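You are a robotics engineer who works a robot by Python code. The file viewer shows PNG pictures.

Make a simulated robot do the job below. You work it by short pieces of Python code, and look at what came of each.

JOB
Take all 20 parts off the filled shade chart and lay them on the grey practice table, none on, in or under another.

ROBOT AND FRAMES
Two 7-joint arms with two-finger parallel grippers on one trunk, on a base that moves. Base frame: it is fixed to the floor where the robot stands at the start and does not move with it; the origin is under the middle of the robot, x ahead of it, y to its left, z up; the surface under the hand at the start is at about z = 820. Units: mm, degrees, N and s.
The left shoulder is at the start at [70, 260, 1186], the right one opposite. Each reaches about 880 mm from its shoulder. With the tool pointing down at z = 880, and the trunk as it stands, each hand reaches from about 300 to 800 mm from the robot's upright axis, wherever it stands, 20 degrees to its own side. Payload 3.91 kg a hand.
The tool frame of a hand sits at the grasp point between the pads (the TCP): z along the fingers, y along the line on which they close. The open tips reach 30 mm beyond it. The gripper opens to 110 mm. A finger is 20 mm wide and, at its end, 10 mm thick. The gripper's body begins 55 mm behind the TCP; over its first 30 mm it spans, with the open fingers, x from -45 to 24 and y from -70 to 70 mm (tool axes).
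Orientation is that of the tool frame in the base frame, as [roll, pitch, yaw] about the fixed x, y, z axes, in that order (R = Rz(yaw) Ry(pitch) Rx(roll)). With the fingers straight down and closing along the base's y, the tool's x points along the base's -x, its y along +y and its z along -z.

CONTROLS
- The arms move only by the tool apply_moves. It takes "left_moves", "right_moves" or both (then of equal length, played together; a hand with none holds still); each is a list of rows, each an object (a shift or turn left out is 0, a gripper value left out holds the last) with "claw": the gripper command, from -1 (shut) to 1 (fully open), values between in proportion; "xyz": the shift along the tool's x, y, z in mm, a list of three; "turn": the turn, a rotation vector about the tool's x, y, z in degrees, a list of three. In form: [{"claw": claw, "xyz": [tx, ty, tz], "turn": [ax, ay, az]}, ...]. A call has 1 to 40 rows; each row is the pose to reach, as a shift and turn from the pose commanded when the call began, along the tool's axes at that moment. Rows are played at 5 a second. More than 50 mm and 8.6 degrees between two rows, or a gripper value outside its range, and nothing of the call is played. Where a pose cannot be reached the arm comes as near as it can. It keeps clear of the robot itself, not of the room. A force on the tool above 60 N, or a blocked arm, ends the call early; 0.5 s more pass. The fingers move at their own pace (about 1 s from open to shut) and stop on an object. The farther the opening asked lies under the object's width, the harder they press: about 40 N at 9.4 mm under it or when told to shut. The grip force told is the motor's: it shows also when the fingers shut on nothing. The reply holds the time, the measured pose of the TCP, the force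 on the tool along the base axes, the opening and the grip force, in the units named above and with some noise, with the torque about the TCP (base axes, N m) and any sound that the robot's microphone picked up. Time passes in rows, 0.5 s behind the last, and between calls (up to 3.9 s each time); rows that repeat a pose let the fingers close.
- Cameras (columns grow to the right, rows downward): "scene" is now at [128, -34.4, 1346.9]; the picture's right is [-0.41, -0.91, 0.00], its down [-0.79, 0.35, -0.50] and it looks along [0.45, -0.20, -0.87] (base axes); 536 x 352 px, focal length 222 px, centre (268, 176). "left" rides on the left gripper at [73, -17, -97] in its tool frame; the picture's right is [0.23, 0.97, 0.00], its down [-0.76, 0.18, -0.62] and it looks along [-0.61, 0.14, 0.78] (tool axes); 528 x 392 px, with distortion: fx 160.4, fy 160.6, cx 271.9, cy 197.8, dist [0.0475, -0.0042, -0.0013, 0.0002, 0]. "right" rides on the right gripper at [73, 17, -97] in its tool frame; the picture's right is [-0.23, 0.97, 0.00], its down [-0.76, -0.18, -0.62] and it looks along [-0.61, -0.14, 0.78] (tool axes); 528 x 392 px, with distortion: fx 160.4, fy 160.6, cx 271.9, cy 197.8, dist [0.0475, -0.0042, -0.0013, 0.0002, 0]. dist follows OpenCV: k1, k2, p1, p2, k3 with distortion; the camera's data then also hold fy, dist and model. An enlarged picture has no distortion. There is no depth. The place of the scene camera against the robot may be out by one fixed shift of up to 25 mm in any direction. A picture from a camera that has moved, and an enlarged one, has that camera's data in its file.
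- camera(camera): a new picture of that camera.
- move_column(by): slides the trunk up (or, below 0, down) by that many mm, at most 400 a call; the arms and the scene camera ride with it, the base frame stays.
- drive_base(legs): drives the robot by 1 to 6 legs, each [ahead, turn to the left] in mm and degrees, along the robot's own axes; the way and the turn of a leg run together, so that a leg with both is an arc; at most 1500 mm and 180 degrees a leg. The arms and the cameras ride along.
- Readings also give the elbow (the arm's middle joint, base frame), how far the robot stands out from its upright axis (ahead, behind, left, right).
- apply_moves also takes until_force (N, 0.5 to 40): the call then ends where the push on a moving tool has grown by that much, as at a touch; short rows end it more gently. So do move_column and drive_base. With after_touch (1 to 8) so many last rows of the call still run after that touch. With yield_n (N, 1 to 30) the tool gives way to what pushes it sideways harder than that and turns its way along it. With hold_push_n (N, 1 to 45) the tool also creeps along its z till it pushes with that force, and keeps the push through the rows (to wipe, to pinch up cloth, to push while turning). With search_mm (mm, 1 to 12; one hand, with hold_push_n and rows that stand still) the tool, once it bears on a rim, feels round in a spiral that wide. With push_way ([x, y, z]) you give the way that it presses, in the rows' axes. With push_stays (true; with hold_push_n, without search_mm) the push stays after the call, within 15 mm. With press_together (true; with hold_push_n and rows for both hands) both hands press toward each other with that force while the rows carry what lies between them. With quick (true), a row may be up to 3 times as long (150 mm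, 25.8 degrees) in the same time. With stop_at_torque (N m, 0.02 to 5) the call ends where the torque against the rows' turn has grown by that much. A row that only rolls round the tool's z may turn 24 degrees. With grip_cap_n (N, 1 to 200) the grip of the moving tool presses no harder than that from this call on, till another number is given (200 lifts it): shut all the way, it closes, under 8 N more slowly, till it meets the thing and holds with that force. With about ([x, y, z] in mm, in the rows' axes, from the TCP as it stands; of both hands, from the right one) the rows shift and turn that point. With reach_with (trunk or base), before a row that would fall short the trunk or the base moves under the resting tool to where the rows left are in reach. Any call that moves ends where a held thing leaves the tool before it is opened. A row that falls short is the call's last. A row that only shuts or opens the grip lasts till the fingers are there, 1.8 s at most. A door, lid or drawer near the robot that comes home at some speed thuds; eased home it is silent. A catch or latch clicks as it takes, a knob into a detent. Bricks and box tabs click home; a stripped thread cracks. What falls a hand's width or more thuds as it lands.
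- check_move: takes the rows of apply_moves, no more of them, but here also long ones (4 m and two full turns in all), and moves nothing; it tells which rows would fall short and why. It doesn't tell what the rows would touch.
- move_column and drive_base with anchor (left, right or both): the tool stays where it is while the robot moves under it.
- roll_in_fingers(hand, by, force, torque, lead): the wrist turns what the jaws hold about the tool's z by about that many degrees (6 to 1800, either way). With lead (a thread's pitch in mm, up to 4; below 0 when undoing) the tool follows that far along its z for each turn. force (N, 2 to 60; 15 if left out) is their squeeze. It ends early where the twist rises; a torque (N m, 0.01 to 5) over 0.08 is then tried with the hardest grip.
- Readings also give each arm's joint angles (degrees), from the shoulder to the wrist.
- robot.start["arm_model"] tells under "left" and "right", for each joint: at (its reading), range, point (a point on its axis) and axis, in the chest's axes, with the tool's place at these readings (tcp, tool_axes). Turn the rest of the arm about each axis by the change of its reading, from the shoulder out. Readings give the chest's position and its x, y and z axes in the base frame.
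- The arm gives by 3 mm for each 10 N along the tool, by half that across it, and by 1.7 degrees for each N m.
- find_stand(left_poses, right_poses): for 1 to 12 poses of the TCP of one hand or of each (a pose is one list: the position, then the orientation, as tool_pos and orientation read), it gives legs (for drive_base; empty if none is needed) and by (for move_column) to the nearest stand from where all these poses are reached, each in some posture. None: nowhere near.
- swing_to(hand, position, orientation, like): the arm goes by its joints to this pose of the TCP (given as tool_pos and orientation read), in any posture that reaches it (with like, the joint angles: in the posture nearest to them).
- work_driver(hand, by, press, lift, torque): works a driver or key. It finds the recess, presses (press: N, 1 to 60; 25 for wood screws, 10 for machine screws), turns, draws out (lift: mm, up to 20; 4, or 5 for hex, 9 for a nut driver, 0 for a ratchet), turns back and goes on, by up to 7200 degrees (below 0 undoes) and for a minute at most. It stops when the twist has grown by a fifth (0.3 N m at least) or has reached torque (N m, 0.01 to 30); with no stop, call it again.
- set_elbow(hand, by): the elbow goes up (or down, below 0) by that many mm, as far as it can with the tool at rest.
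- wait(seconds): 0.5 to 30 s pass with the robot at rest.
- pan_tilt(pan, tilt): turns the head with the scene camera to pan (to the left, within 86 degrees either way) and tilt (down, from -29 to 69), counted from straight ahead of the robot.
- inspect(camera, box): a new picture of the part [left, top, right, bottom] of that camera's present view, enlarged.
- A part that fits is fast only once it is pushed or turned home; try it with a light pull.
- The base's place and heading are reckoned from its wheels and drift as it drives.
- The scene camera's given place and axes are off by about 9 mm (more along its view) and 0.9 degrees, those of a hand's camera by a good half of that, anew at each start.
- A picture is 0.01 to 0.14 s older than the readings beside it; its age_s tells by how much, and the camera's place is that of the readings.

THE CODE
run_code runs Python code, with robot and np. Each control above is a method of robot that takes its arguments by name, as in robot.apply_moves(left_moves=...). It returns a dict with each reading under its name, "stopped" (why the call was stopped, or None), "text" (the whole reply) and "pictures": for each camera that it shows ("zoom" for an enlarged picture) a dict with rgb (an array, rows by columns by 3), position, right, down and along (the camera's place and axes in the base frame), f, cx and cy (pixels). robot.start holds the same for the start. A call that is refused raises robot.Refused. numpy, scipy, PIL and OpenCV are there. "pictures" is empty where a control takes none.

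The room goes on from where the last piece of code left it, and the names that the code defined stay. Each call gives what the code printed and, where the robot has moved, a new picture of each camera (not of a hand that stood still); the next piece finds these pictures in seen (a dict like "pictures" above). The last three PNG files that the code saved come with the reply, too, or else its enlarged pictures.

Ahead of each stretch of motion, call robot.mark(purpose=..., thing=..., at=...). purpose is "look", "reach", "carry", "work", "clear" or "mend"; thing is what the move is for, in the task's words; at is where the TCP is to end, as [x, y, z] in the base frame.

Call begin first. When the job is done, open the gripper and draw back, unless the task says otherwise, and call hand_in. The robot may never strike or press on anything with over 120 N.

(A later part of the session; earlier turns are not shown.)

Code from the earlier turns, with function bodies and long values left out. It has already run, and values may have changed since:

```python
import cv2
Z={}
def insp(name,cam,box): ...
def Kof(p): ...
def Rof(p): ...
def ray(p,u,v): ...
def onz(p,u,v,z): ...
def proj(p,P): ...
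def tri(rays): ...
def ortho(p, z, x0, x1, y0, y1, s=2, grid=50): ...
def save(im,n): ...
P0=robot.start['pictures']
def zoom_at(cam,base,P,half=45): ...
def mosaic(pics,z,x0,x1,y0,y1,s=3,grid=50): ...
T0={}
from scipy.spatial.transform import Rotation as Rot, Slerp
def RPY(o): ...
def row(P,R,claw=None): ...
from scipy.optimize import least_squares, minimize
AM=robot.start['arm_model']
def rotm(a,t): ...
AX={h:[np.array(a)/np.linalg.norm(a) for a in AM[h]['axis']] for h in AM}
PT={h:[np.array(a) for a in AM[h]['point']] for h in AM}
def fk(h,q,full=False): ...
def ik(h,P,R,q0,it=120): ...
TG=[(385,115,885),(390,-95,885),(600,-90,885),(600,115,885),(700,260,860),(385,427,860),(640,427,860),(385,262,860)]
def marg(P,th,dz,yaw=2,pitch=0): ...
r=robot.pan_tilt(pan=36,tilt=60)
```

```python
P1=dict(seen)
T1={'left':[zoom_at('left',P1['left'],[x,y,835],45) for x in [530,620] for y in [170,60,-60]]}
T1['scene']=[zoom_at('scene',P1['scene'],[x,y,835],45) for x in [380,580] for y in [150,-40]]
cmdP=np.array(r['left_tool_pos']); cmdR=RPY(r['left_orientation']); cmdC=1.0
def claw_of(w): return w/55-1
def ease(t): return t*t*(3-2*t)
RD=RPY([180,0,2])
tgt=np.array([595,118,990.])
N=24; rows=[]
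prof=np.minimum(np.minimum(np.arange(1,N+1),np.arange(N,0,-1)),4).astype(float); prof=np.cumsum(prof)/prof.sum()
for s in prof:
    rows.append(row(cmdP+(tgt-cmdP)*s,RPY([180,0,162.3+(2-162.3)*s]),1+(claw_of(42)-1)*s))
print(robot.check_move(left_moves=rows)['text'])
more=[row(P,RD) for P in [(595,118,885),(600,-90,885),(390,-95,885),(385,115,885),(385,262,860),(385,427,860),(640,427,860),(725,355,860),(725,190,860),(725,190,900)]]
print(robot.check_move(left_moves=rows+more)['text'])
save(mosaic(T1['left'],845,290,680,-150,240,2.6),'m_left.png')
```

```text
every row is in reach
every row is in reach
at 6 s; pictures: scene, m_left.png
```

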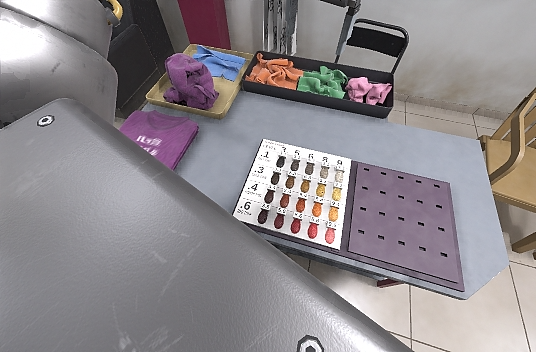

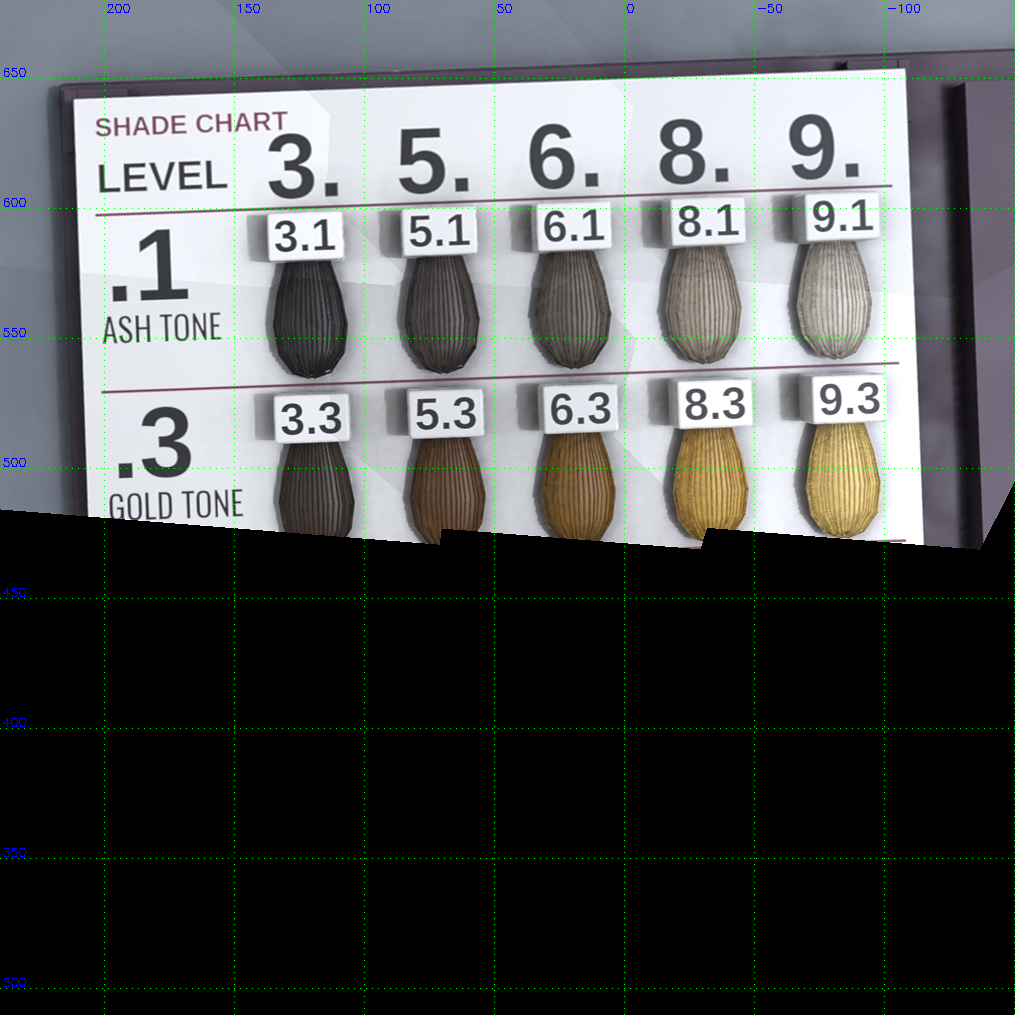

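```python
R1=r
robot.mark(purpose='reach',thing='part 3.1 on the shade chart',at=tgt.tolist())
r=robot.apply_moves(left_moves=rows); print(r['text'])
cmdP=tgt.copy(); cmdR=RD.copy(); R2=r
P2={c:robot.camera(camera=c)['pictures'][c] for c in ['left','scene','right']}
T2=[zoom_at('left',P2['left'],[x,y,845],60) for x,y in [(610,180),(610,100),(610,10),(610,-70),(530,180),(530,100),(530,10),(530,-70),(400,150),(400,50),(400,-60)]]
save(mosaic(T2,845,290,680,-150,240,2.6),'m_left.png')
```

```text
time: 11.2
left_tool_pos: [595.5, 119.3, 990.9]
left_orientation: [179.8, 0.1, 2.0]
left_force: [0.9, 0.5, -0.1]
left_torque: [-0.02, -0.04, 0.0]
left_width: 42.4
left_grip_force: 0.0
left_joint angles: [100.0, 33.4, -126.0, 97.2, -58.7, 4.8, -8.1]
left_elbow: [517.4, 305.8, 1375.8]
right_tool_pos: [383.0, -250.4, 1391.6]
right_orientation: [-180.0, -0.1, 162.4]
right_force: [-0.8, 0.2, 0.1]
right_torque: [0.0, -0.02, 0.02]
right_width: 109.9
right_grip_force: 0.1
right_joint angles: [162.6, 6.2, -141.0, 105.8, -32.7, 60.1, -172.4]
right_elbow: [111.9, -331.1, 1689.6]
left joints allow a turn about the tool's z of: [170.0, -180.0]
trunk travel left (down, up): [-846.0, 94.0]
robot x, y, heading: [0.9, -0.4, -17.9]
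stands out: [622.0, 284.0, 531.0, 352.0]
chest position: [0.1, -0.1, 1335.8]
chest axes: [[0.9529, -0.3033, -0.0003], [0.3033, 0.9529, -0.0004], [0.0004, 0.0003, 1.0]]
head pan, tilt: [36.1, 60.0]
at 11 s; pictures: scene, left, m_left.png
```

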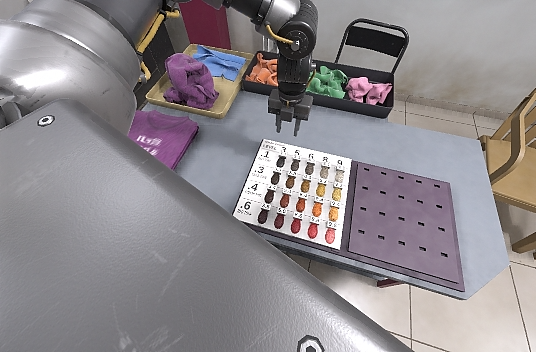

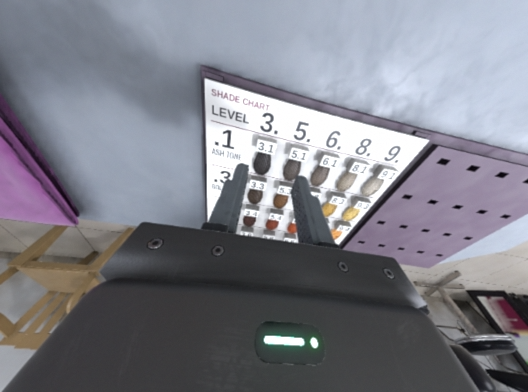

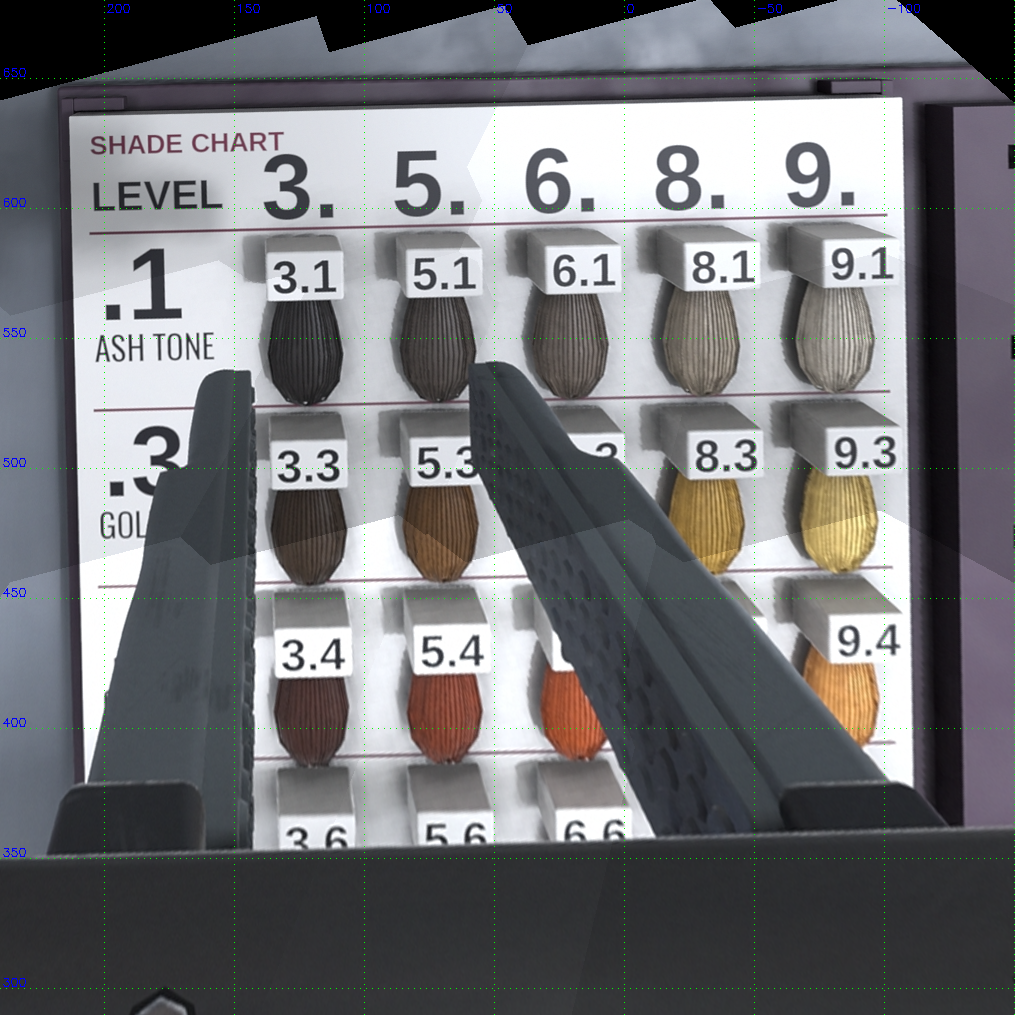

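```python
S=4; BX=(290,680,-150,240)
views={'L0':('left',T0['left']),'L1':('left',T1['left']),'L2':('left',T2),'R0':('right',T0['right']),'S0':('scene0',T0['scene']),'S1':('scene1',T1['scene'])}
MO={k:cv2.cvtColor(mosaic(v[1],845,*BX,S,0),cv2.COLOR_RGB2GRAY) for k,v in views.items()}
def w2m(x,y): return (BX[3]-y)*S,(BX[1]-x)*S
def m2w(c,r_): return BX[1]-r_/S,BX[3]-c/S
# affine guesses from three label centres picked in the 2.6 px/mm mosaics (3.1, 9.1, 3.3)
g={'L0':[(325,226),(872,206),(332,412)],'L1':[(305,236),(843,216),(311,418)],'L2':[(305,277),(862,264),(308,465)],'R0':[(263,201),(806,178),(272,387)],'S0':[(314,215),(863,202),(318,399)]}
g['S1']=None
def aff(k):
    a,b,c=[np.array(p)*S/2.6 for p in g[k]]; return lambda i,j:a+(b-a)*j/4+(c-a)*i
feats={}
fR=aff('R0')
for i in range(4):
    for j in range(5): feats[('lab',i,j)]=(fR(i,j),(12.5,7))
for n,(c,r_,hw,hh) in enumerate([(105,105,16,6),(215,102,16,6),(135,160,24,8),(268,140,11,11),(530,130,11,11),(660,124,11,11),(790,118,11,11),(128,248,18,15),(140,312,22,7),(135,430,18,15),(155,490,24,7),(148,605,18,15),(160,668,22,7),(152,783,18,15),(163,846,22,7)]):
    feats[('pl',n,0)]=(np.array([c,r_])*S/2.6,(hw,hh))
def match(src,c,hs,dst,guess,rad):
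    w,h=int(hs[0]*S)*2+1,int(hs[1]*S)*2+1
    t=cv2.getRectSubPix(src,(w,h),(float(c[0]),float(c[1])))
    d=cv2.getRectSubPix(dst,(w+2*rad,h+2*rad),(float(guess[0]),float(guess[1])))
    m=cv2.matchTemplate(d,t,cv2.TM_CCOEFF_NORMED); _,mx,_,(u,v)=cv2.minMaxLoc(m)
    if not(0<u<2*rad and 0<v<2*rad): return None,0
    du=(m[v,u-1]-m[v,u+1])/(2*(m[v,u-1]-2*mx+m[v,u+1])); dv=(m[v-1,u]-m[v+1,u])/(2*(m[v-1,u]-2*mx+m[v+1,u]))
    return np.array(guess)+[u+du-rad,v+dv-rad],mx
obs=[]
A=np.array([fR(1,0)-fR(0,0),fR(0,1)-fR(0,0)]).T
for k in views:
    f=aff(k if g[k] else 'S0'); n=0
    for name,(c,hs) in feats.items():
        ij=np.linalg.solve(A,c-fR(0,0))
        q,sc=match(MO['R0'],c,hs,MO[k],f(*ij),95)
        if sc>0.86:
            x,y=m2w(*q); p=views[k][1][0]; d=np.array([x,y,845])-p['position']; d=Rof(p)@d
            obs.append((k,name,d/np.linalg.norm(d))); n+=1
    print(k,n)
insp('lf3','left',[215,150,325,215])
```

```text
L0 19
L1 20
L2 20
R0 35
S0 28
S1 35
lf3 4.83 times; it has an f, cx and cy of its own
at 11 s; pictures: 082_zoom.png
```

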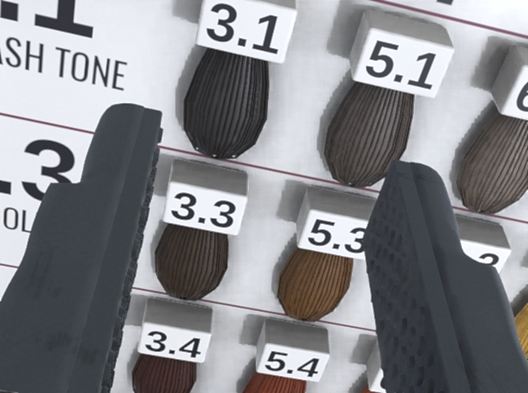

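```python
def camdir(p,u,v):
    o,d=ray(p,u,v); return Rof(p)@d
Rt2=RPY(R2['left_orientation']); pl=T2[0]
camT=Rt2.T@(pl['position']-np.array(R2['left_tool_pos'])); camR=Rof(pl)@Rt2  # cam<-tool
print(camT,camR.round(3).tolist())
camT=np.array([73.3,-17.3,-97.]) if np.linalg.norm(camT-[73,-17,-97])>1 else camT
fing=[(camdir(Z['lf1'],364,70),1,-55),(camdir(Z['lf1'],365,155),-1,-55),(camdir(Z['lf2'],163,54),1,55),(camdir(Z['lf2'],127,119),-1,55),
      (camdir(Z['lf3'],162,111),1,-21.2),(camdir(Z['lf3'],395,160),1,21.2),(camdir(Z['lf3'],363,236),-1,21.2)]
names=list(feats); cams=['left','right','scene0','scene1']
def solve(usef=True):
    vk=list(views)
    def unpack(x):
        c={k:x[6*i:6*i+6] for i,k in enumerate(cams)}; n=24
        vv={k:x[n+6*i:n+6*i+6] for i,k in enumerate(vk)}; n+=6*len(vk)
        return c,vv,x[n],x[n+1],x[n+2],x[n+3],x[n+4:].reshape(-1,2)
    def res(x):
        c,vv,zp,zl,a,tz,pts=unpack(x); out=[]; CV={}
        for k in vk:
            e=c[views[k][0]]+vv[k]; CV[k]=(Rot.from_rotvec(e[3:],degrees=True).as_matrix(),e[:3],Rof(views[k][1][0]),views[k][1][0]['position'])
        for k,name,d in obs:
            Re,te,Rc,pc=CV[k]; P=np.r_[pts[names.index(name)],zl if name[0]=='lab' else zp]
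            q=Re@(Rc@(P-pc)-te); out+=list(np.cross(q,d)/0.4)
        e=c['left']; Re=Rot.from_rotvec(e[3:],degrees=True).as_matrix()
        for d,sx,y in fing:
            q=Re@(camR@(np.array([sx*a,y,tz])-camT)-e[:3]); out+=list(np.cross(q,d)/(0.5 if usef else 500))
        for k in cams: out+=list(c[k]/(np.array([4,4,6,.5,.5,.5])*(1 if k in('left','right') else 3)))
        out+=list((c['scene0'][3:]-c['scene1'][3:])/0.3)
        for k in vk: out+=list(vv[k]/np.array([.5,.5,.5,.07,.07,.07])/(3 if k[1]=='0' else 1))
        out+=[(a-8)/5,(tz-30)/1]
        return np.array(out)
    x0=np.r_[np.zeros(24+6*len(vk)),838,855,8,30,np.array([m2w(*feats[n][0]) for n in names]).ravel()]
    s=least_squares(res,x0,loss='soft_l1',max_nfev=60)
    c,vv,zp,zl,a,tz,pts=unpack(s.x); rr=res(s.x)
    print('plane',round(zp,1),'label',round(zl,1),'a',round(a,1),'tz',round(tz,1),'med',np.median(np.abs(rr)).round(2),'n>3',(np.abs(rr)>3).sum())
    print({k:v.round(2).tolist() for k,v in c.items()}); print({k:v.round(2).tolist() for k,v in vv.items()})
    print('finger res',rr[3*len(obs):3*len(obs)+3*len(fing)]*(0.5 if usef else 500))
    print(pts[:20].reshape(4,10))
    return c,zp,zl,pts
solve(False); CE,zp,zl,pts=solve(True)
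```

```text
[ 73.  -17.2 -97.8] [[0.224, 0.975, 0.0], [-0.762, 0.175, -0.623], [-0.607, 0.139, 0.782]]
plane 850.4 label 866.5 a 8.0 tz 30.0 med 0.04 n>3 1
{'left': [0.54, -2.55, -6.89, 0.39, -0.35, 0.23], 'right': [-3.02, -0.25, -3.98, -0.48, 0.3, -0.01], 'scene0': [-12.91, 4.19, 12.92, -1.04, 0.34, 0.53], 'scene1': [-8.59, 1.09, 15.1, -1.04, 0.3, 0.47]}
{'L0': [0.71, 0.41, -0.14, 0.02, 0.07, -0.18], 'L1': [-0.07, -0.09, 0.07, -0.0, 0.08, -0.07], 'L2': [0.01, 0.01, -0.09, 0.01, -0.17, 0.59], 'R0': [-0.35, -0.04, -0.21, -0.06, 0.05, -0.0], 'S0': [-0.14, 0.06, 0.07, -0.02, 0.03, 0.04], 'S1': [-0.01, 0.0, 0.01, -0.0, -0.0, -0.0]}
finger res [ 0.7 -1.7 -0.2 -2.5 -1.6 -1.2 -0.7  2.3  0.5 -2.9  1.2  0.9  0.4 -1.1 -0.2 -0.3  2.3  0.4 -2.7  0.9  0.3]
[[585.  123.6 586.9  73.7 588.9  23.8 590.9 -26.2 592.9 -76.1]
 [516.7 121.  518.7  71.  520.7  21.  522.6 -29.1 524.6 -79.1]
 [448.3 118.3 450.2  68.2 452.2  18.1 454.2 -32.  456.1 -82.2]
 [379.7 115.6 381.6  65.4 383.5  15.2 385.4 -35.  387.4 -85.2]]
plane 846.4 label 862.5 a 9.4 tz 29.8 med 0.05 n>3 2
{'left': [0.4, -4.02, -2.36, 0.22, -0.32, 0.24], 'right': [-3.21, -2.32, -0.05, -0.56, 0.28, -0.02], 'scene0': [-12.97, 5.62, 17.01, -0.98, 0.34, 0.53], 'scene1': [-8.13, 2.46, 19.34, -0.97, 0.31, 0.45]}
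{'L0': [0.48, -0.29, -0.49, 0.0, 0.09, -0.2], 'L1': [-0.07, -0.36, 0.03, -0.04, 0.08, -0.08], 'L2': [0.06, -0.11, -0.55, 0.02, -0.27, 0.54], 'R0': [-0.36, -0.29, -0.0, -0.07, 0.04, -0.0], 'S0': [-0.14, 0.08, 0.09, -0.02, 0.02, 0.05], 'S1': [-0.01, 0.0, 0.01, -0.0, -0.0, -0.0]}
finger res [ 0.3 -0.2  0.1 -0.1 -0.2 -0.1 -0.2 -0.1  0.1  0.1  0.1 -0.   0.3 -0.9 -0.1 -0.1  0.9  0.1  0.3  0.5 -0. ]
[[584.6 123.2 586.6  73.4 588.5  23.5 590.5 -26.4 592.5 -76.2]
 [516.5 120.6 518.5  70.7 520.4  20.7 522.4 -29.3 524.4 -79.2]
 [448.3 117.9 450.2  67.9 452.1  17.9 454.1 -32.2 456.  -82.2]
 [379.7 115.3 381.6  65.1 383.5  15.  385.5 -35.1 387.4 -85.3]]
at 11 s; pictures: none, as the robot has not moved
```

```python
def fix(p,cam='left'):
    e=CE[cam]; Re=Rot.from_rotvec(e[3:],degrees=True).as_matrix(); Rc=Rof(p); q=dict(p)
    q['position']=p['position']+Rc.T@e[:3]; q['right'],q['down'],q['along']=Re@Rc
    return q
zz=[zoom_at('left',P2['left'],[575,y,860],44) for y in (125,70)]
save(mosaic([fix(p) for p in zz],862.5,500,620,40,160,8,10),'a.png')
save(ortho(fix(P0['scene'],'scene0'),826,250,950,-200,600,1.3,50),'b.png')
save(mosaic([fix(P0['left'])],826,250,950,-200,600,1.3,50),'c.png')
```

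```text
at 11 s; pictures: a.png, b.png, c.png
```

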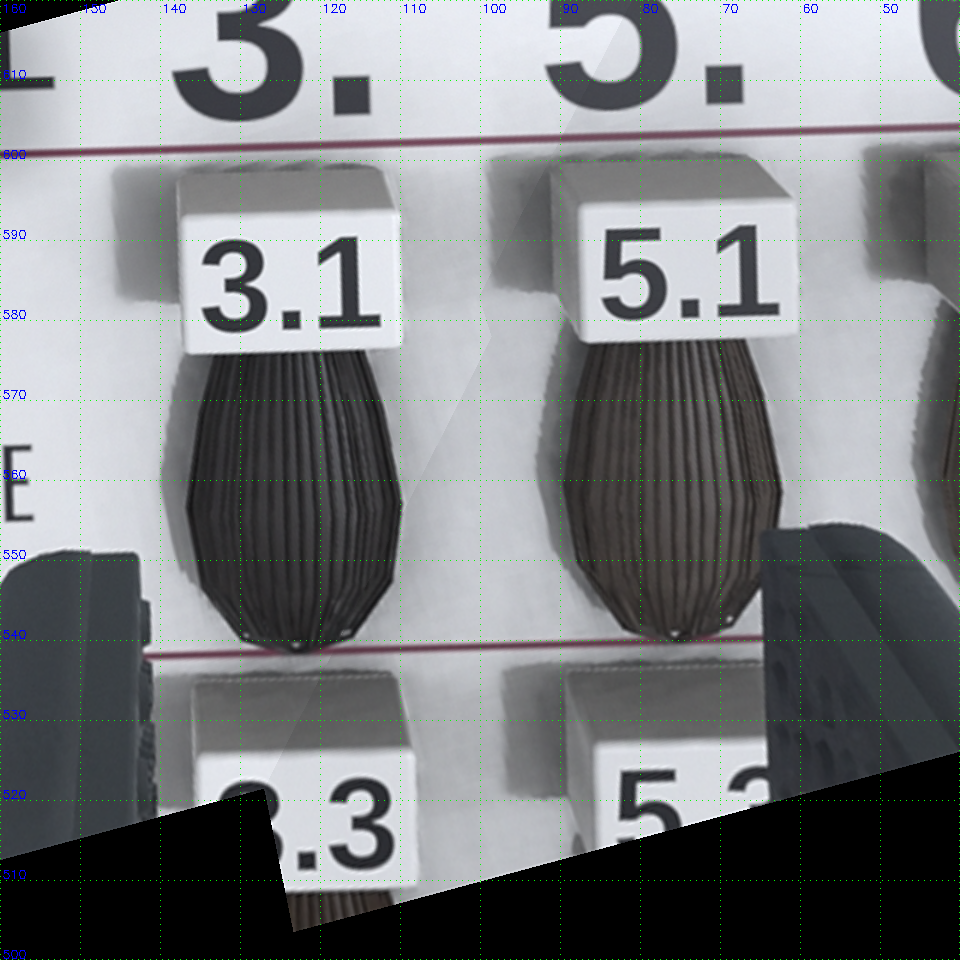

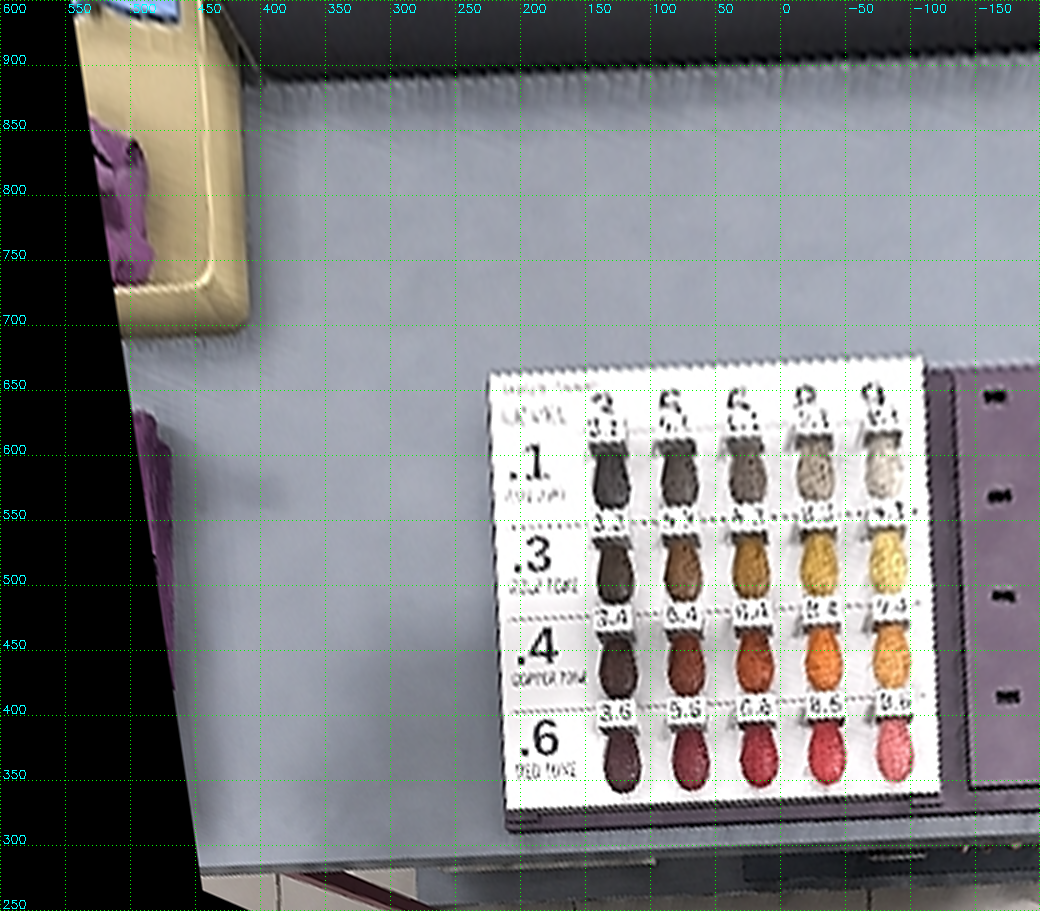

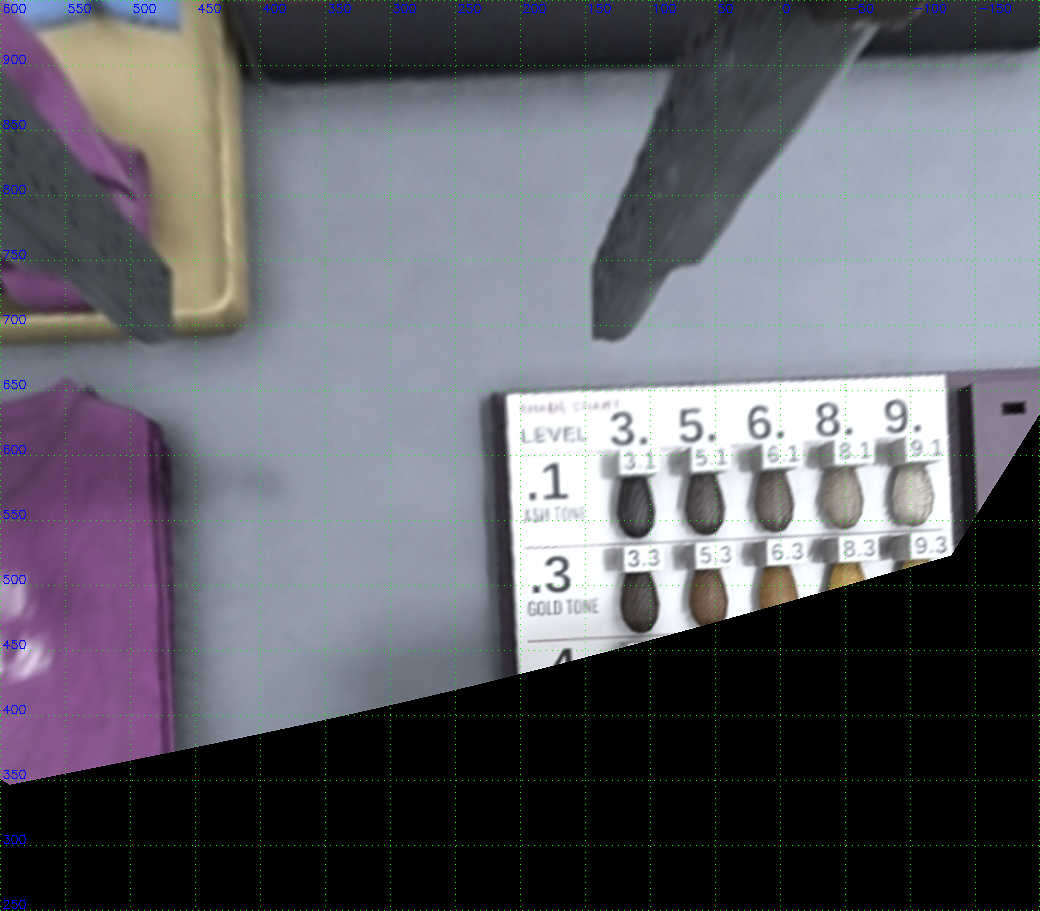

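```python
cmdP=cmdP+[0.5,1.0,0.7]
def brief(r): print('t',r['time'],'pos',r['left_tool_pos'],'cmd',cmdP,'ori',r['left_orientation'],'F',r['left_force'],'w',r['left_width'],'g',r['left_grip_force'],'stop',r['stopped'],[l for l in r['text'].split('\n') if 'sound' in l or 'short' in l or 'heard' in l])
def play(way,**kw):
    global cmdP,cmdR,last
    r=robot.apply_moves(left_moves=[row(*w) for w in way],**kw)
    if r['stopped']: cmdP=np.array(r['left_tool_pos']); cmdR=RPY(r['left_orientation']) if not np.allclose(cmdR,way[-1][1]) else cmdR
    else: cmdP=np.array(way[-1][0],float); cmdR=way[-1][1].copy()
    last=r; brief(r); return r
RD=RPY([180,0,1.7])
tgt=np.array([585,123.7,905.])
robot.mark(purpose='reach',thing='part 3.1 on the shade chart',at=[585,123.7,880])
r=play([(cmdP+(tgt-cmdP)*s,RD,claw_of(39)) for s in (0.2,0.55,0.85,1)])
P3=robot.camera(camera='left')['pictures']['left']
T3=[zoom_at('left',P3,[x,y,860],55) for x in (610,560) for y in (180,125,70,10)]
save(mosaic([fix(p) for p in T3],862.5,500,620,40,160,8,10),'a.png')
```

```text
t 12.6 pos [583.3, 124.2, 903.0] cmd [585.  123.7 905. ] ori [179.8, 0.2, 2.0] F [0.4, 0.2, 0.7] w 38.4 g 0.1 stop None []
at 13 s; pictures: scene, left, a.png
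```

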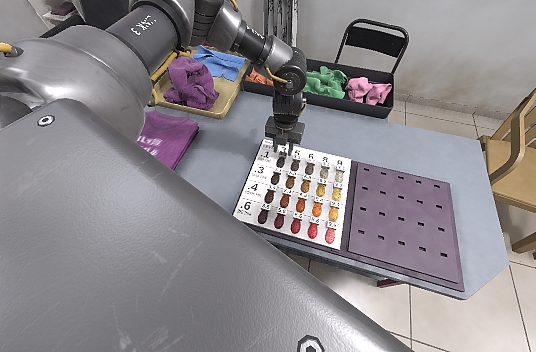

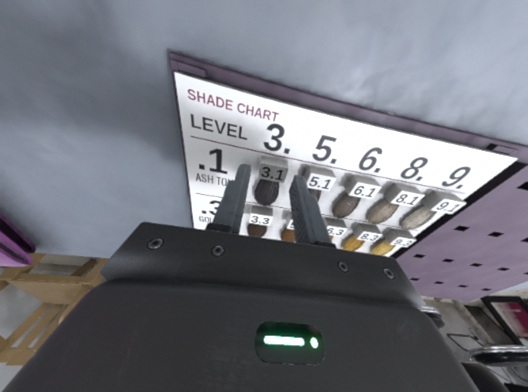

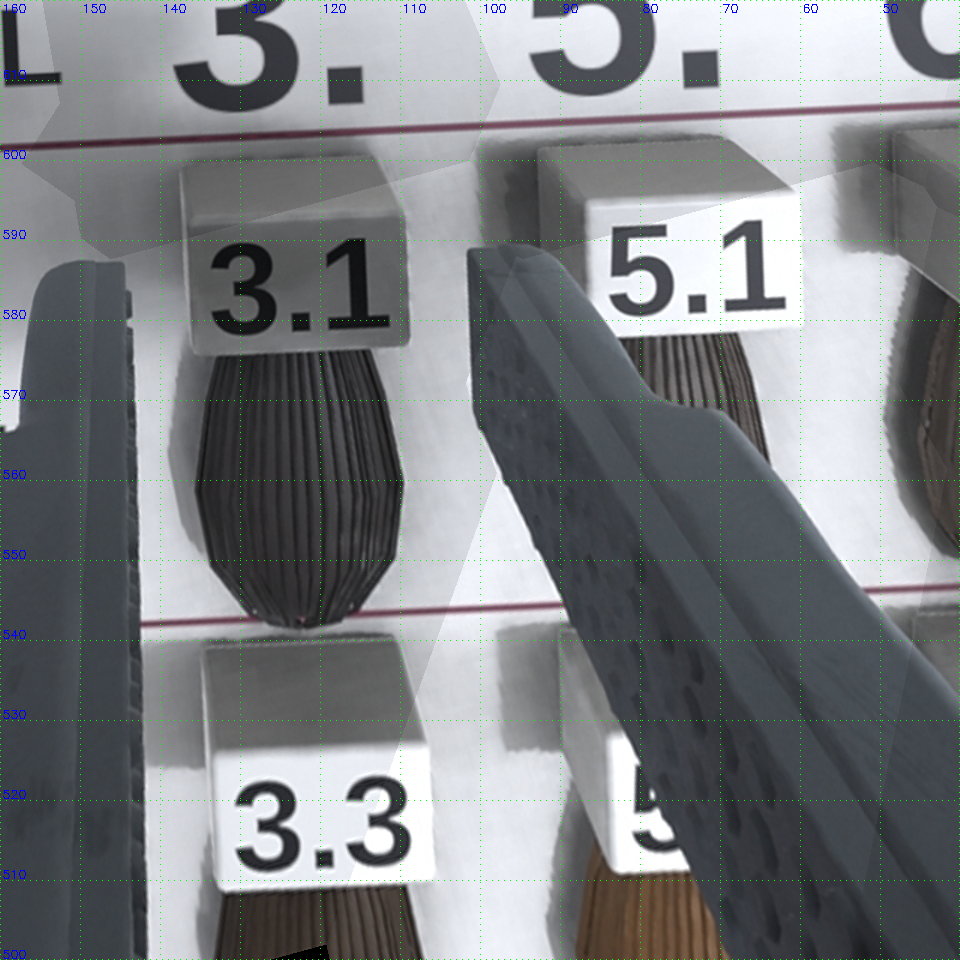

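```python
RD=RPY([180,0,2.0])
cmdP=cmdP+[-1.0,0.3,-1.2]
tgt=np.array([585.3,122.8,880.])
r=play([(cmdP+(tgt-cmdP)*s,RD) for s in (0.5,1)],until_force=6)
if not r['stopped']:
    r=play([(tgt,RD,claw_of(16))])
print(r['text'])
z=insp('g','left',[215,140,335,230]); z=insp('gs','scene',[250,130,320,185])
```

```text
t 13.9 pos [584.8, 122.6, 880.1] cmd [585.3 122.8 880. ] ori [179.8, 0.2, 2.0] F [0.7, -0.4, -0.5] w 38.4 g 0.0 stop None []
t 14.7 pos [585.0, 122.6, 880.2] cmd [585.3 122.8 880. ] ori [179.8, 0.2, 2.0] F [0.1, -0.4, 0.5] w 26.7 g 40.3 stop None []
time: 14.7
left_tool_pos: [585.0, 122.6, 880.2]
left_orientation: [179.8, 0.2, 2.0]
left_force: [0.1, -0.4, 0.5]
left_mean force: [-0.29, 0.01, 0.43]
left_torque: [-0.02, 0.03, 0.03]
left_width: 26.7
left_grip_force: 40.3
left_joint angles: [84.9, 31.9, -124.4, 87.9, -52.8, -2.9, -14.2]
left_elbow: [517.6, 294.5, 1292.4]
right_tool_pos: [382.6, -250.7, 1391.6]
right_orientation: [-180.0, -0.1, 162.4]
right_force: [-0.5, 0.8, 0.4]
right_mean force: [-0.21, -0.06, -0.21]
right_torque: [-0.01, -0.02, -0.03]
right_width: 109.9
right_grip_force: 0.1
right_joint angles: [162.5, 6.2, -140.9, 105.9, -32.6, 59.9, -172.3]
right_elbow: [112.6, -333.4, 1690.4]
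left joints allow a turn about the tool's z of: [160.0, -200.0]
trunk travel left (down, up): [-846.0, 94.0]
robot x, y, heading: [0.9, -0.4, -17.9]
stands out: [611.0, 284.0, 522.0, 352.0]
chest position: [-0.3, -0.5, 1336.8]
chest axes: [[0.9529, -0.3033, -0.0001], [0.3033, 0.9529, -0.0001], [0.0001, 0.0, 1.0]]
head pan, tilt: [36.1, 60.0]
g 4.39 times; it has an f, cx and cy of its own
gs 6.40 times; it has an f, cx and cy of its own
at 15 s; pictures: scene, left, 098_zoom.png, 099_zoom.png
```

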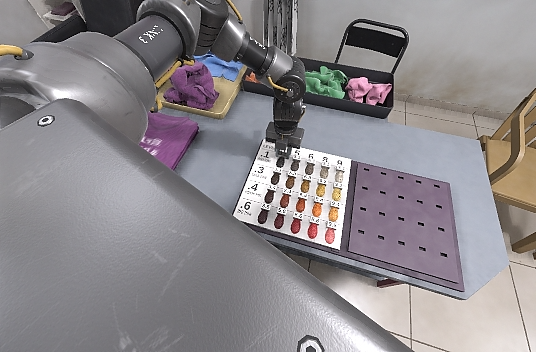

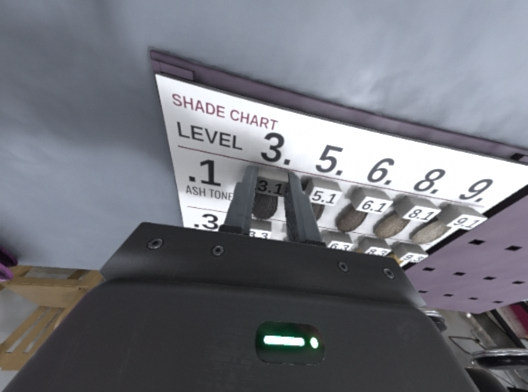

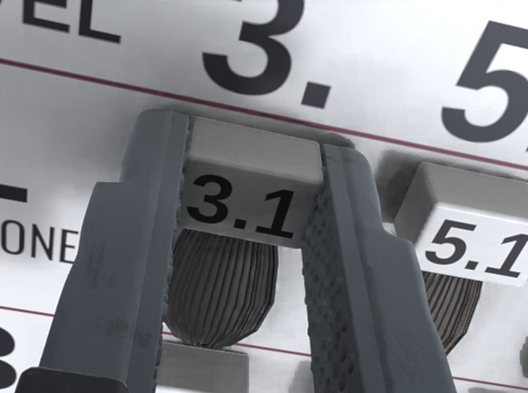

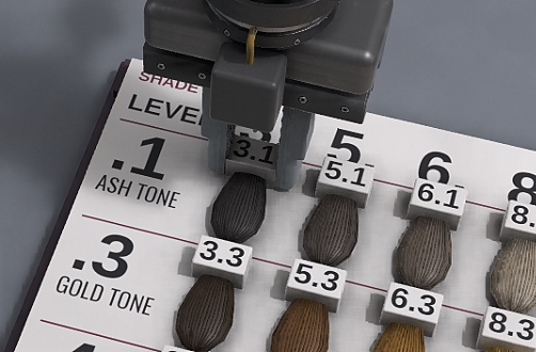

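```python
robot.mark(purpose='work',thing='part 3.1, pull it off the shade chart',at=(cmdP+[0,0,18]).tolist())
p0=cmdP.copy()
r=play([(p0+[0,0,h],RD) for h in (4,8,13,18)],until_force=15)
print(r['text'][:400])
z=insp('g2','left',[215,140,335,230]); z=insp('gs2','scene',[250,130,320,185])
```

```text
t 16.0 pos [586.9, 122.6, 899.0] cmd [585.3 122.8 898. ] ori [179.8, 0.1, 2.0] F [-0.9, 0.2, 0.1] w 26.7 g 39.9 stop None []
time: 16.0
left_tool_pos: [586.9, 122.6, 899.0]
left_orientation: [179.8, 0.1, 2.0]
left_force: [-0.9, 0.2, 0.1]
left_torque: [0.0, -0.02, -0.01]
left_width: 26.7
left_grip_force: 39.9
left_joint angles: [86.9, 32.7, -123.7, 89.9, -54.5, -2.4, -13.3]
left_elbow: [513.8, 300.5, 1305.0]
right_tool_pos: [382.6, -250.8, 1391.6]
right_orientation: [-180.0, -0.1, 162.4]
right_force: [-0.5, 0.3, -0.4]
ri
g2 4.39 times; it has an f, cx and cy of its own
gs2 6.40 times; it has an f, cx and cy of its own
at 16 s; pictures: scene, left, 102_zoom.png, 103_zoom.png
```

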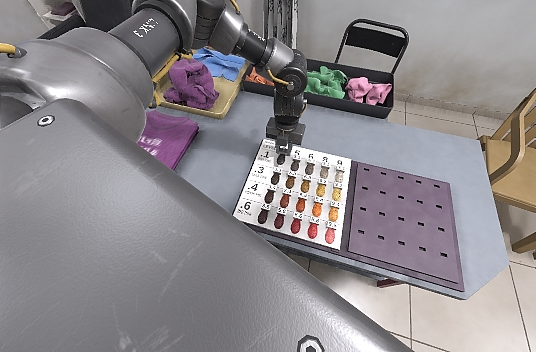

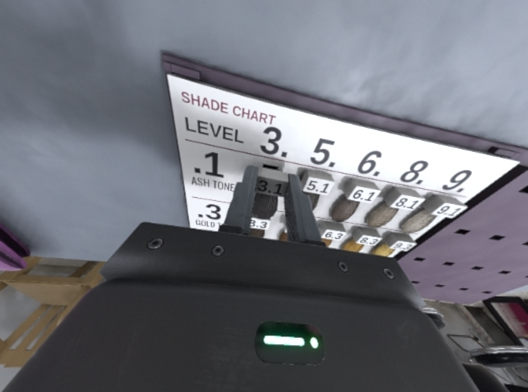

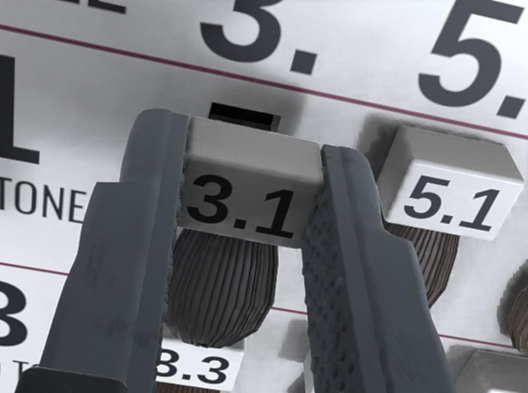

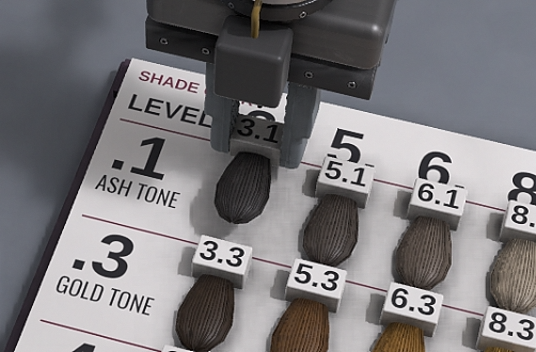

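```python
def curve(pts,rad=30):
    pts=[np.array(p,float) for p in pts]; out=[pts[0]]
    for i in range(1,len(pts)-1):
        a,b,c=pts[i-1],pts[i],pts[i+1]; la,lc=np.linalg.norm(b-a),np.linalg.norm(c-b)
        ra=min(rad,la*(1 if i==1 else .5)); rc=min(rad,lc*(1 if i==len(pts)-2 else .5))
        s=b+(a-b)*ra/la; e=b+(c-b)*rc/lc
        out+=[(1-t)**2*s+2*t*(1-t)*b+t*t*e for t in np.linspace(0,1,15)]
    out.append(pts[-1]); out=np.array(out)
    L=np.r_[0,np.cumsum(np.linalg.norm(np.diff(out,axis=0),axis=1)+1e-9)]
    return (lambda s:np.array([np.interp(s,L,out[:,k]) for k in range(3)])),L[-1]
def profile(L,a0=12,a1=12,vmax=46,nmin=1):
    for n in range(nmin,60):
        v=np.minimum(np.minimum(np.arange(1,n+1)*a0,np.arange(n,0,-1)*a1),vmax).astype(float)
        if v.sum()>=L: return np.cumsum(v)*L/v.sum()
def path(pts,Ra,Rb,rad=30,a0=12,a1=12,s0=20,s1=10,claw=None):
    f,L=curve(pts,rad); sl=Slerp([0,1],Rot.from_matrix([Ra,Rb])); ang=np.degrees(Rot.from_matrix(Ra.T@Rb).magnitude())
    for nmin in range(1,40):
        ss=profile(L,a0,a1,nmin=nmin); u=np.clip((ss-s0)/max(L-s0-s1,1),0,1)
        if (np.diff(np.r_[0,u])*ang).max()<8: break
    return [(f(s),sl(t).as_matrix(),claw) for s,t in zip(ss,u)]
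RP=RPY([180,-10,2]); dest=np.array([730,350,886.])
way=path([cmdP,[*cmdP[:2],922],[*dest[:2],915],dest],RD,RP)
print(robot.check_move(left_moves=[row(*w) for w in way]+[row(dest-[0,0,32],RP)])['text'])
robot.mark(purpose='carry',thing='part 3.1 to the practice table',at=[730,350,868])
r=play(way)
r=play([(dest-[0,0,h],RP) for h in np.arange(3,34,3)],until_force=2.5)
print(r['text'][:500])
z=insp('p1','left',[215,140,335,230]); z=zoom_at('scene',r['pictures']['scene'],[720,350,840],40)
```

```text
every row is in reach
t 18.5 pos [730.3, 349.1, 885.8] cmd [730. 350. 886.] ori [179.9, -9.9, 2.0] F [-0.4, 0.3, 0.0] w 26.7 g 40.5 stop None []
t 21.1 pos [731.1, 349.7, 862.5] cmd [731.1 349.7 862.5] ori [179.8, -9.9, 2.0] F [1.1, -0.6, 0.3] w 26.7 g 40.0 stop stopped in row 10 (left hand): the force on the tool changed by as much as was asked; the commanded pose now lies on the row's line, as far along as the tool got []
time: 21.1
left_tool_pos: [731.1, 349.7, 862.5]
left_orientation: [179.8, -9.9, 2.0]
left_force: [1.1, -0.6, 0.3]
left_torque: [0.0, -0.01, -0.01]
left_width: 26.7
left_grip_force: 40.0
left_joint angles: [77.7, 43.7, -124.2, 50.7, -41.3, 11.8, -51.7]
left_elbow: [485.7, 371.8, 1258.9]
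right_tool_pos: [382.8, -250.5, 1391.5]
right_orientation: [-180.0, -0.1, 162.4]
right_force: [0.6, 0.3, 0.6]
right_torque: [0.06, 0.0, 0.0]
right_width: 109.9
right_grip_force: 0.1
right_joint angles: [162.6, 6.2
p1 4.39 times; it has an f, cx and cy of its own
Traceback (most recent call last):
  File "code17", line 29, in <module>
    z=insp('p1','left',[215,140,335,230]); z=zoom_at('scene',r['pictures']['scene'],[720,350,840],40)
                                                             ~~~~~~~~~~~~~^^^^^^^^^
KeyError: 'scene'
at 21 s; pictures: scene, left, 108_zoom.png
```

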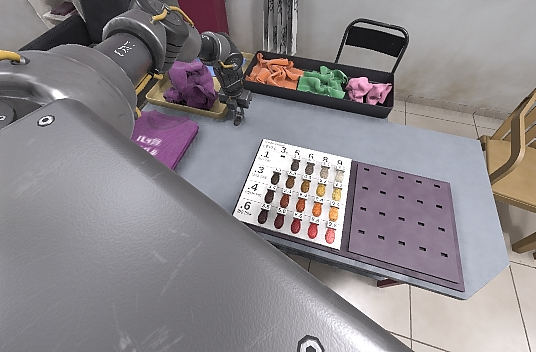

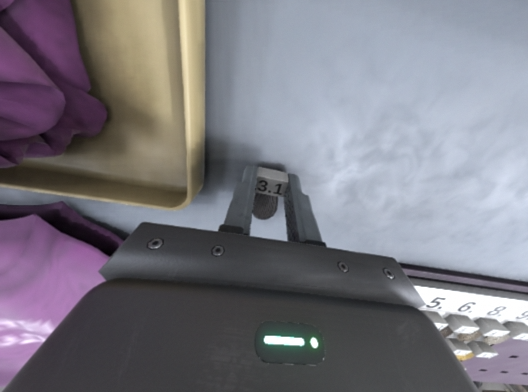

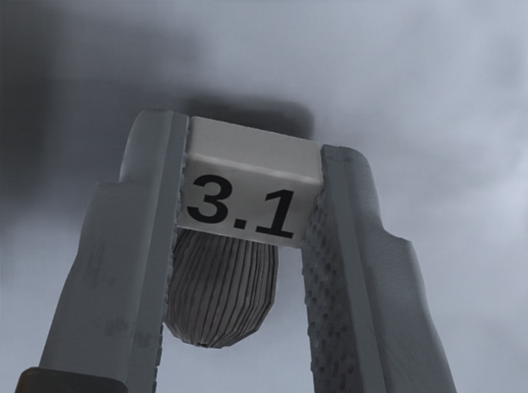

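```python
PS=seen['scene']
za=zoom_at('scene',PS,[720,350,840],30)
robot.mark(purpose='clear',thing='part 3.1',at=cmdP.tolist())
r=play([(cmdP.copy(),RP,claw_of(39))])
z=insp('p2','left',[215,140,335,230]); zb=zoom_at('scene',PS,[720,350,840],30)
save(np.hstack([Z['p1']['rgb'],Z['p2']['rgb']]),'a.png'); save(np.hstack([za['rgb'],zb['rgb']]),'b.png')
```

```text
t 22.1 pos [730.7, 349.7, 862.1] cmd [731.1 349.7 862.5] ori [179.9, -9.9, 2.0] F [0.2, 0.6, 0.7] w 38.8 g 0.2 stop None []
p2 4.39 times; it has an f, cx and cy of its own
at 22 s; pictures: scene, left, a.png, b.png
```

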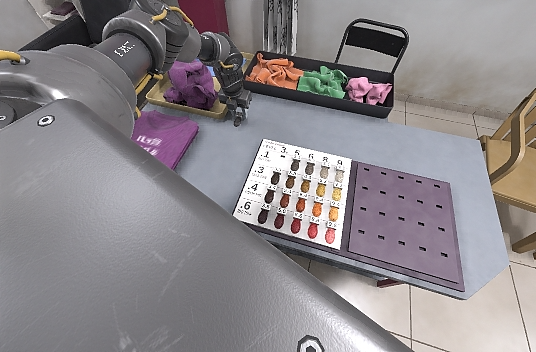

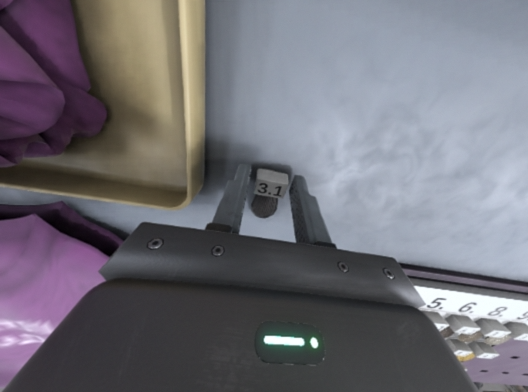

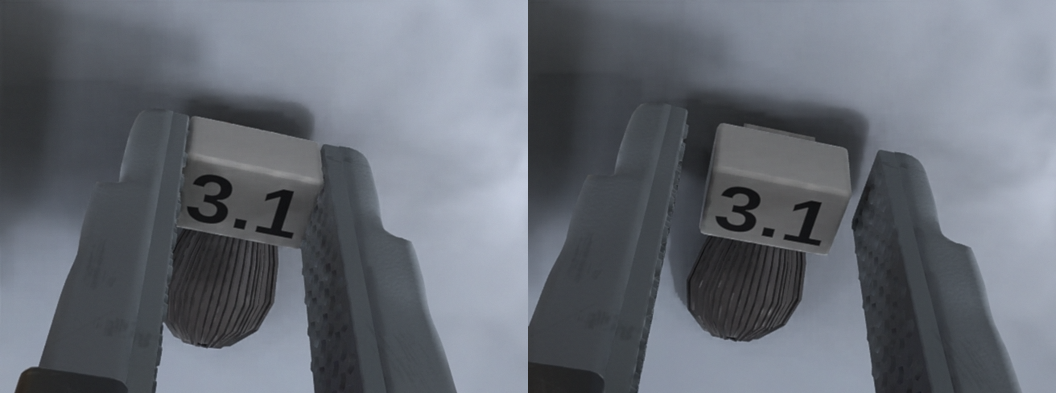

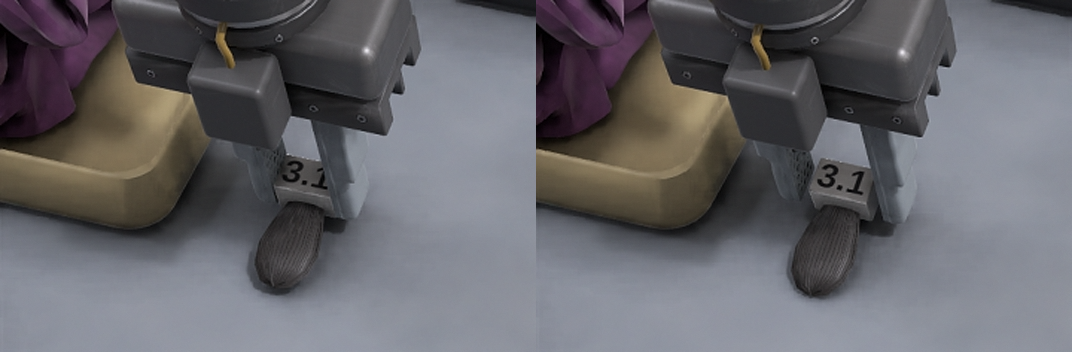

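```python
LV=['3','5','6','8','9']; TN=['1','3','4','6']; ZL=861.0
BP={(i,j):pts[i*5+j]+[0.4,-0.3] for i in range(4) for j in range(5)}
cmdP=cmdP+[-0.5,0.3,-0.4]
def nm(i,j): return f'part {LV[j]}.{TN[i]}'
def locate(i,j):
    base=robot.camera(camera='left')['pictures']['left']; x,y=BP[i,j]
    z=zoom_at('left',base,[x,y,ZL],50); im=ortho(fix(z),ZL,x-20,x+20,y-25,y+25,S,0); gi=cv2.cvtColor(im,cv2.COLOR_RGB2GRAY)
    c=feats[('lab',i,j)][0]; k=1.04; w,h=97,55
    M=np.array([[k,0,c[0]-k*(w//2)],[0,k,c[1]-k*(h//2)]])
    t=cv2.warpAffine(MO['R0'],M,(w,h),flags=cv2.INTER_LINEAR|cv2.WARP_INVERSE_MAP)
    m=cv2.matchTemplate(gi,t,cv2.TM_CCOEFF_NORMED); _,mx,_,(u,v)=cv2.minMaxLoc(m)
    p=np.array([x+20-(v+h//2)/S,y+25-(u+w//2)/S])+[0.4,-0.3]
    print(nm(i,j),'seen at',p,'off',p-BP[i,j],'score',round(mx,2)); return p,mx,z
def clear(name,opened=False):
    p=cmdP.copy(); R=cmdR.copy(); up=-R[:,2]
    robot.mark(purpose='clear',thing=name,at=(p+up*30).tolist())
    return play(([] if opened else [(p,R,claw_of(39))])+[(p+up*h,R) for h in (8,20,30)])
def approach(i,j):
    x,y=BP[i,j]
    robot.mark(purpose='reach',thing=nm(i,j)+' on the shade chart',at=[float(x),float(y),880])
    d=np.array([x,y])-cmdP[:2]; d/=np.linalg.norm(d)
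    return play(path([cmdP,[*(cmdP[:2]+d*15),920],[x,y,920],[x,y,904]],cmdR,RD,rad=30,a0=14,a1=12,s0=0,s1=15))
clear(nm(0,0),True); approach(0,1); p,sc,z=locate(0,1)
```

```text
t 23.1 pos [725.7, 349.7, 891.1] cmd [725.4 349.8 891.6] ori [179.9, -9.9, 2.0] F [-0.3, -0.2, 0.6] w 38.8 g 0.2 stop None []
t 25.5 pos [586.4, 70.7, 905.2] cmd [587.   73.1 904. ] ori [180.0, -0.1, 2.2] F [-0.3, -0.5, 0.3] w 38.8 g 0.0 stop None []
part 5.1 seen at [586.4  71.8] off [-0.6 -1.3] score 0.94
at 26 s; pictures: scene, left, 118_zoom.png
```

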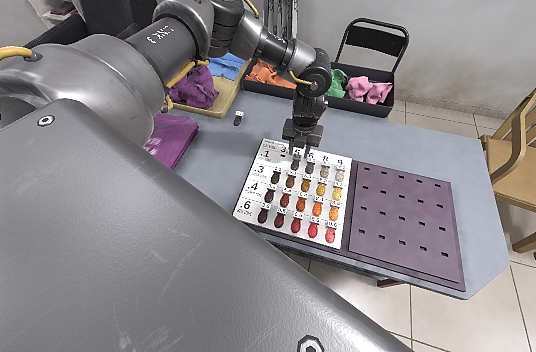

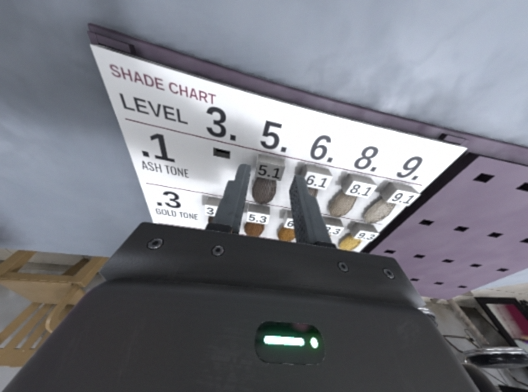

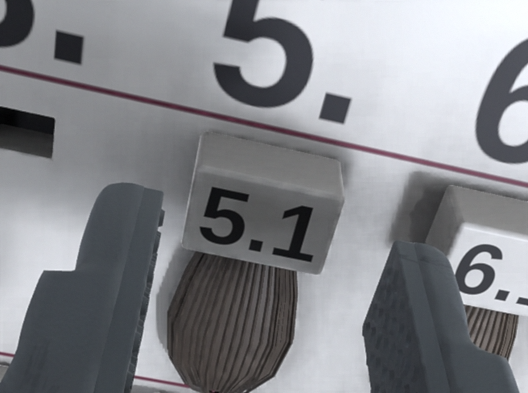

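```python
RP=RPY([180,-15,2])
def grasp(i,j,p):
    t=np.array([p[0],p[1]+0.3,879.5]); a=cmdP.copy()
    return play([(np.r_[t[:2],a[2]+(t[2]-a[2])*s],RD) for s in (0.35,0.75,1)]+[(t,RD,claw_of(16))])
def pull(i,j):
    p0=cmdP.copy()
    robot.mark(purpose='work',thing=nm(i,j)+', pull it off the shade chart',at=(p0+[0,0,20]).tolist())
    return play([(p0+[0,0,h],RD) for h in (4,9,14,20)],until_force=20)
def carry(i,j,xy,z=861.8):
    dest=np.array([*xy,z],float)
    robot.mark(purpose='carry',thing=nm(i,j)+' to the practice table',at=dest.tolist())
    way=path([cmdP,[*cmdP[:2],924],[*xy,915],dest+[0,0,6]],cmdR,RP,rad=30,a0=12,a1=10,s0=25,s1=15)
    return play(way+[(dest+[0,0,2],RP),(dest,RP)])
def held(r): return (not r['stopped']) and 24<r['left_width']<29.5 and np.linalg.norm(r['left_force'])<12
r=grasp(0,1,p); assert held(r)
r=pull(0,1); assert held(r) and abs(r['left_force'][2])<2.5
r=carry(0,1,(728,295))
z=insp('p1','left',[150,110,370,250])
```

```text
t 27.2 pos [588.2, 72.1, 880.5] cmd [586.4  72.1 879.5] ori [-179.9, -0.1, 2.2] F [0.9, 3.1, 1.5] w 26.8 g 40.0 stop None []
t 28.4 pos [588.0, 71.1, 898.2] cmd [586.4  72.1 899.5] ori [179.9, -0.1, 2.2] F [0.2, 0.3, 0.0] w 26.8 g 40.1 stop None []
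t 31.5 pos [728.3, 294.8, 861.1] cmd [728.  295.  861.8] ori [-179.9, -14.8, 2.1] F [0.6, 0.6, 0.3] w 26.8 g 39.8 stop None []
p1 2.45 times; it has an f, cx and cy of its own
at 31 s; pictures: scene, left, 123_zoom.png
```

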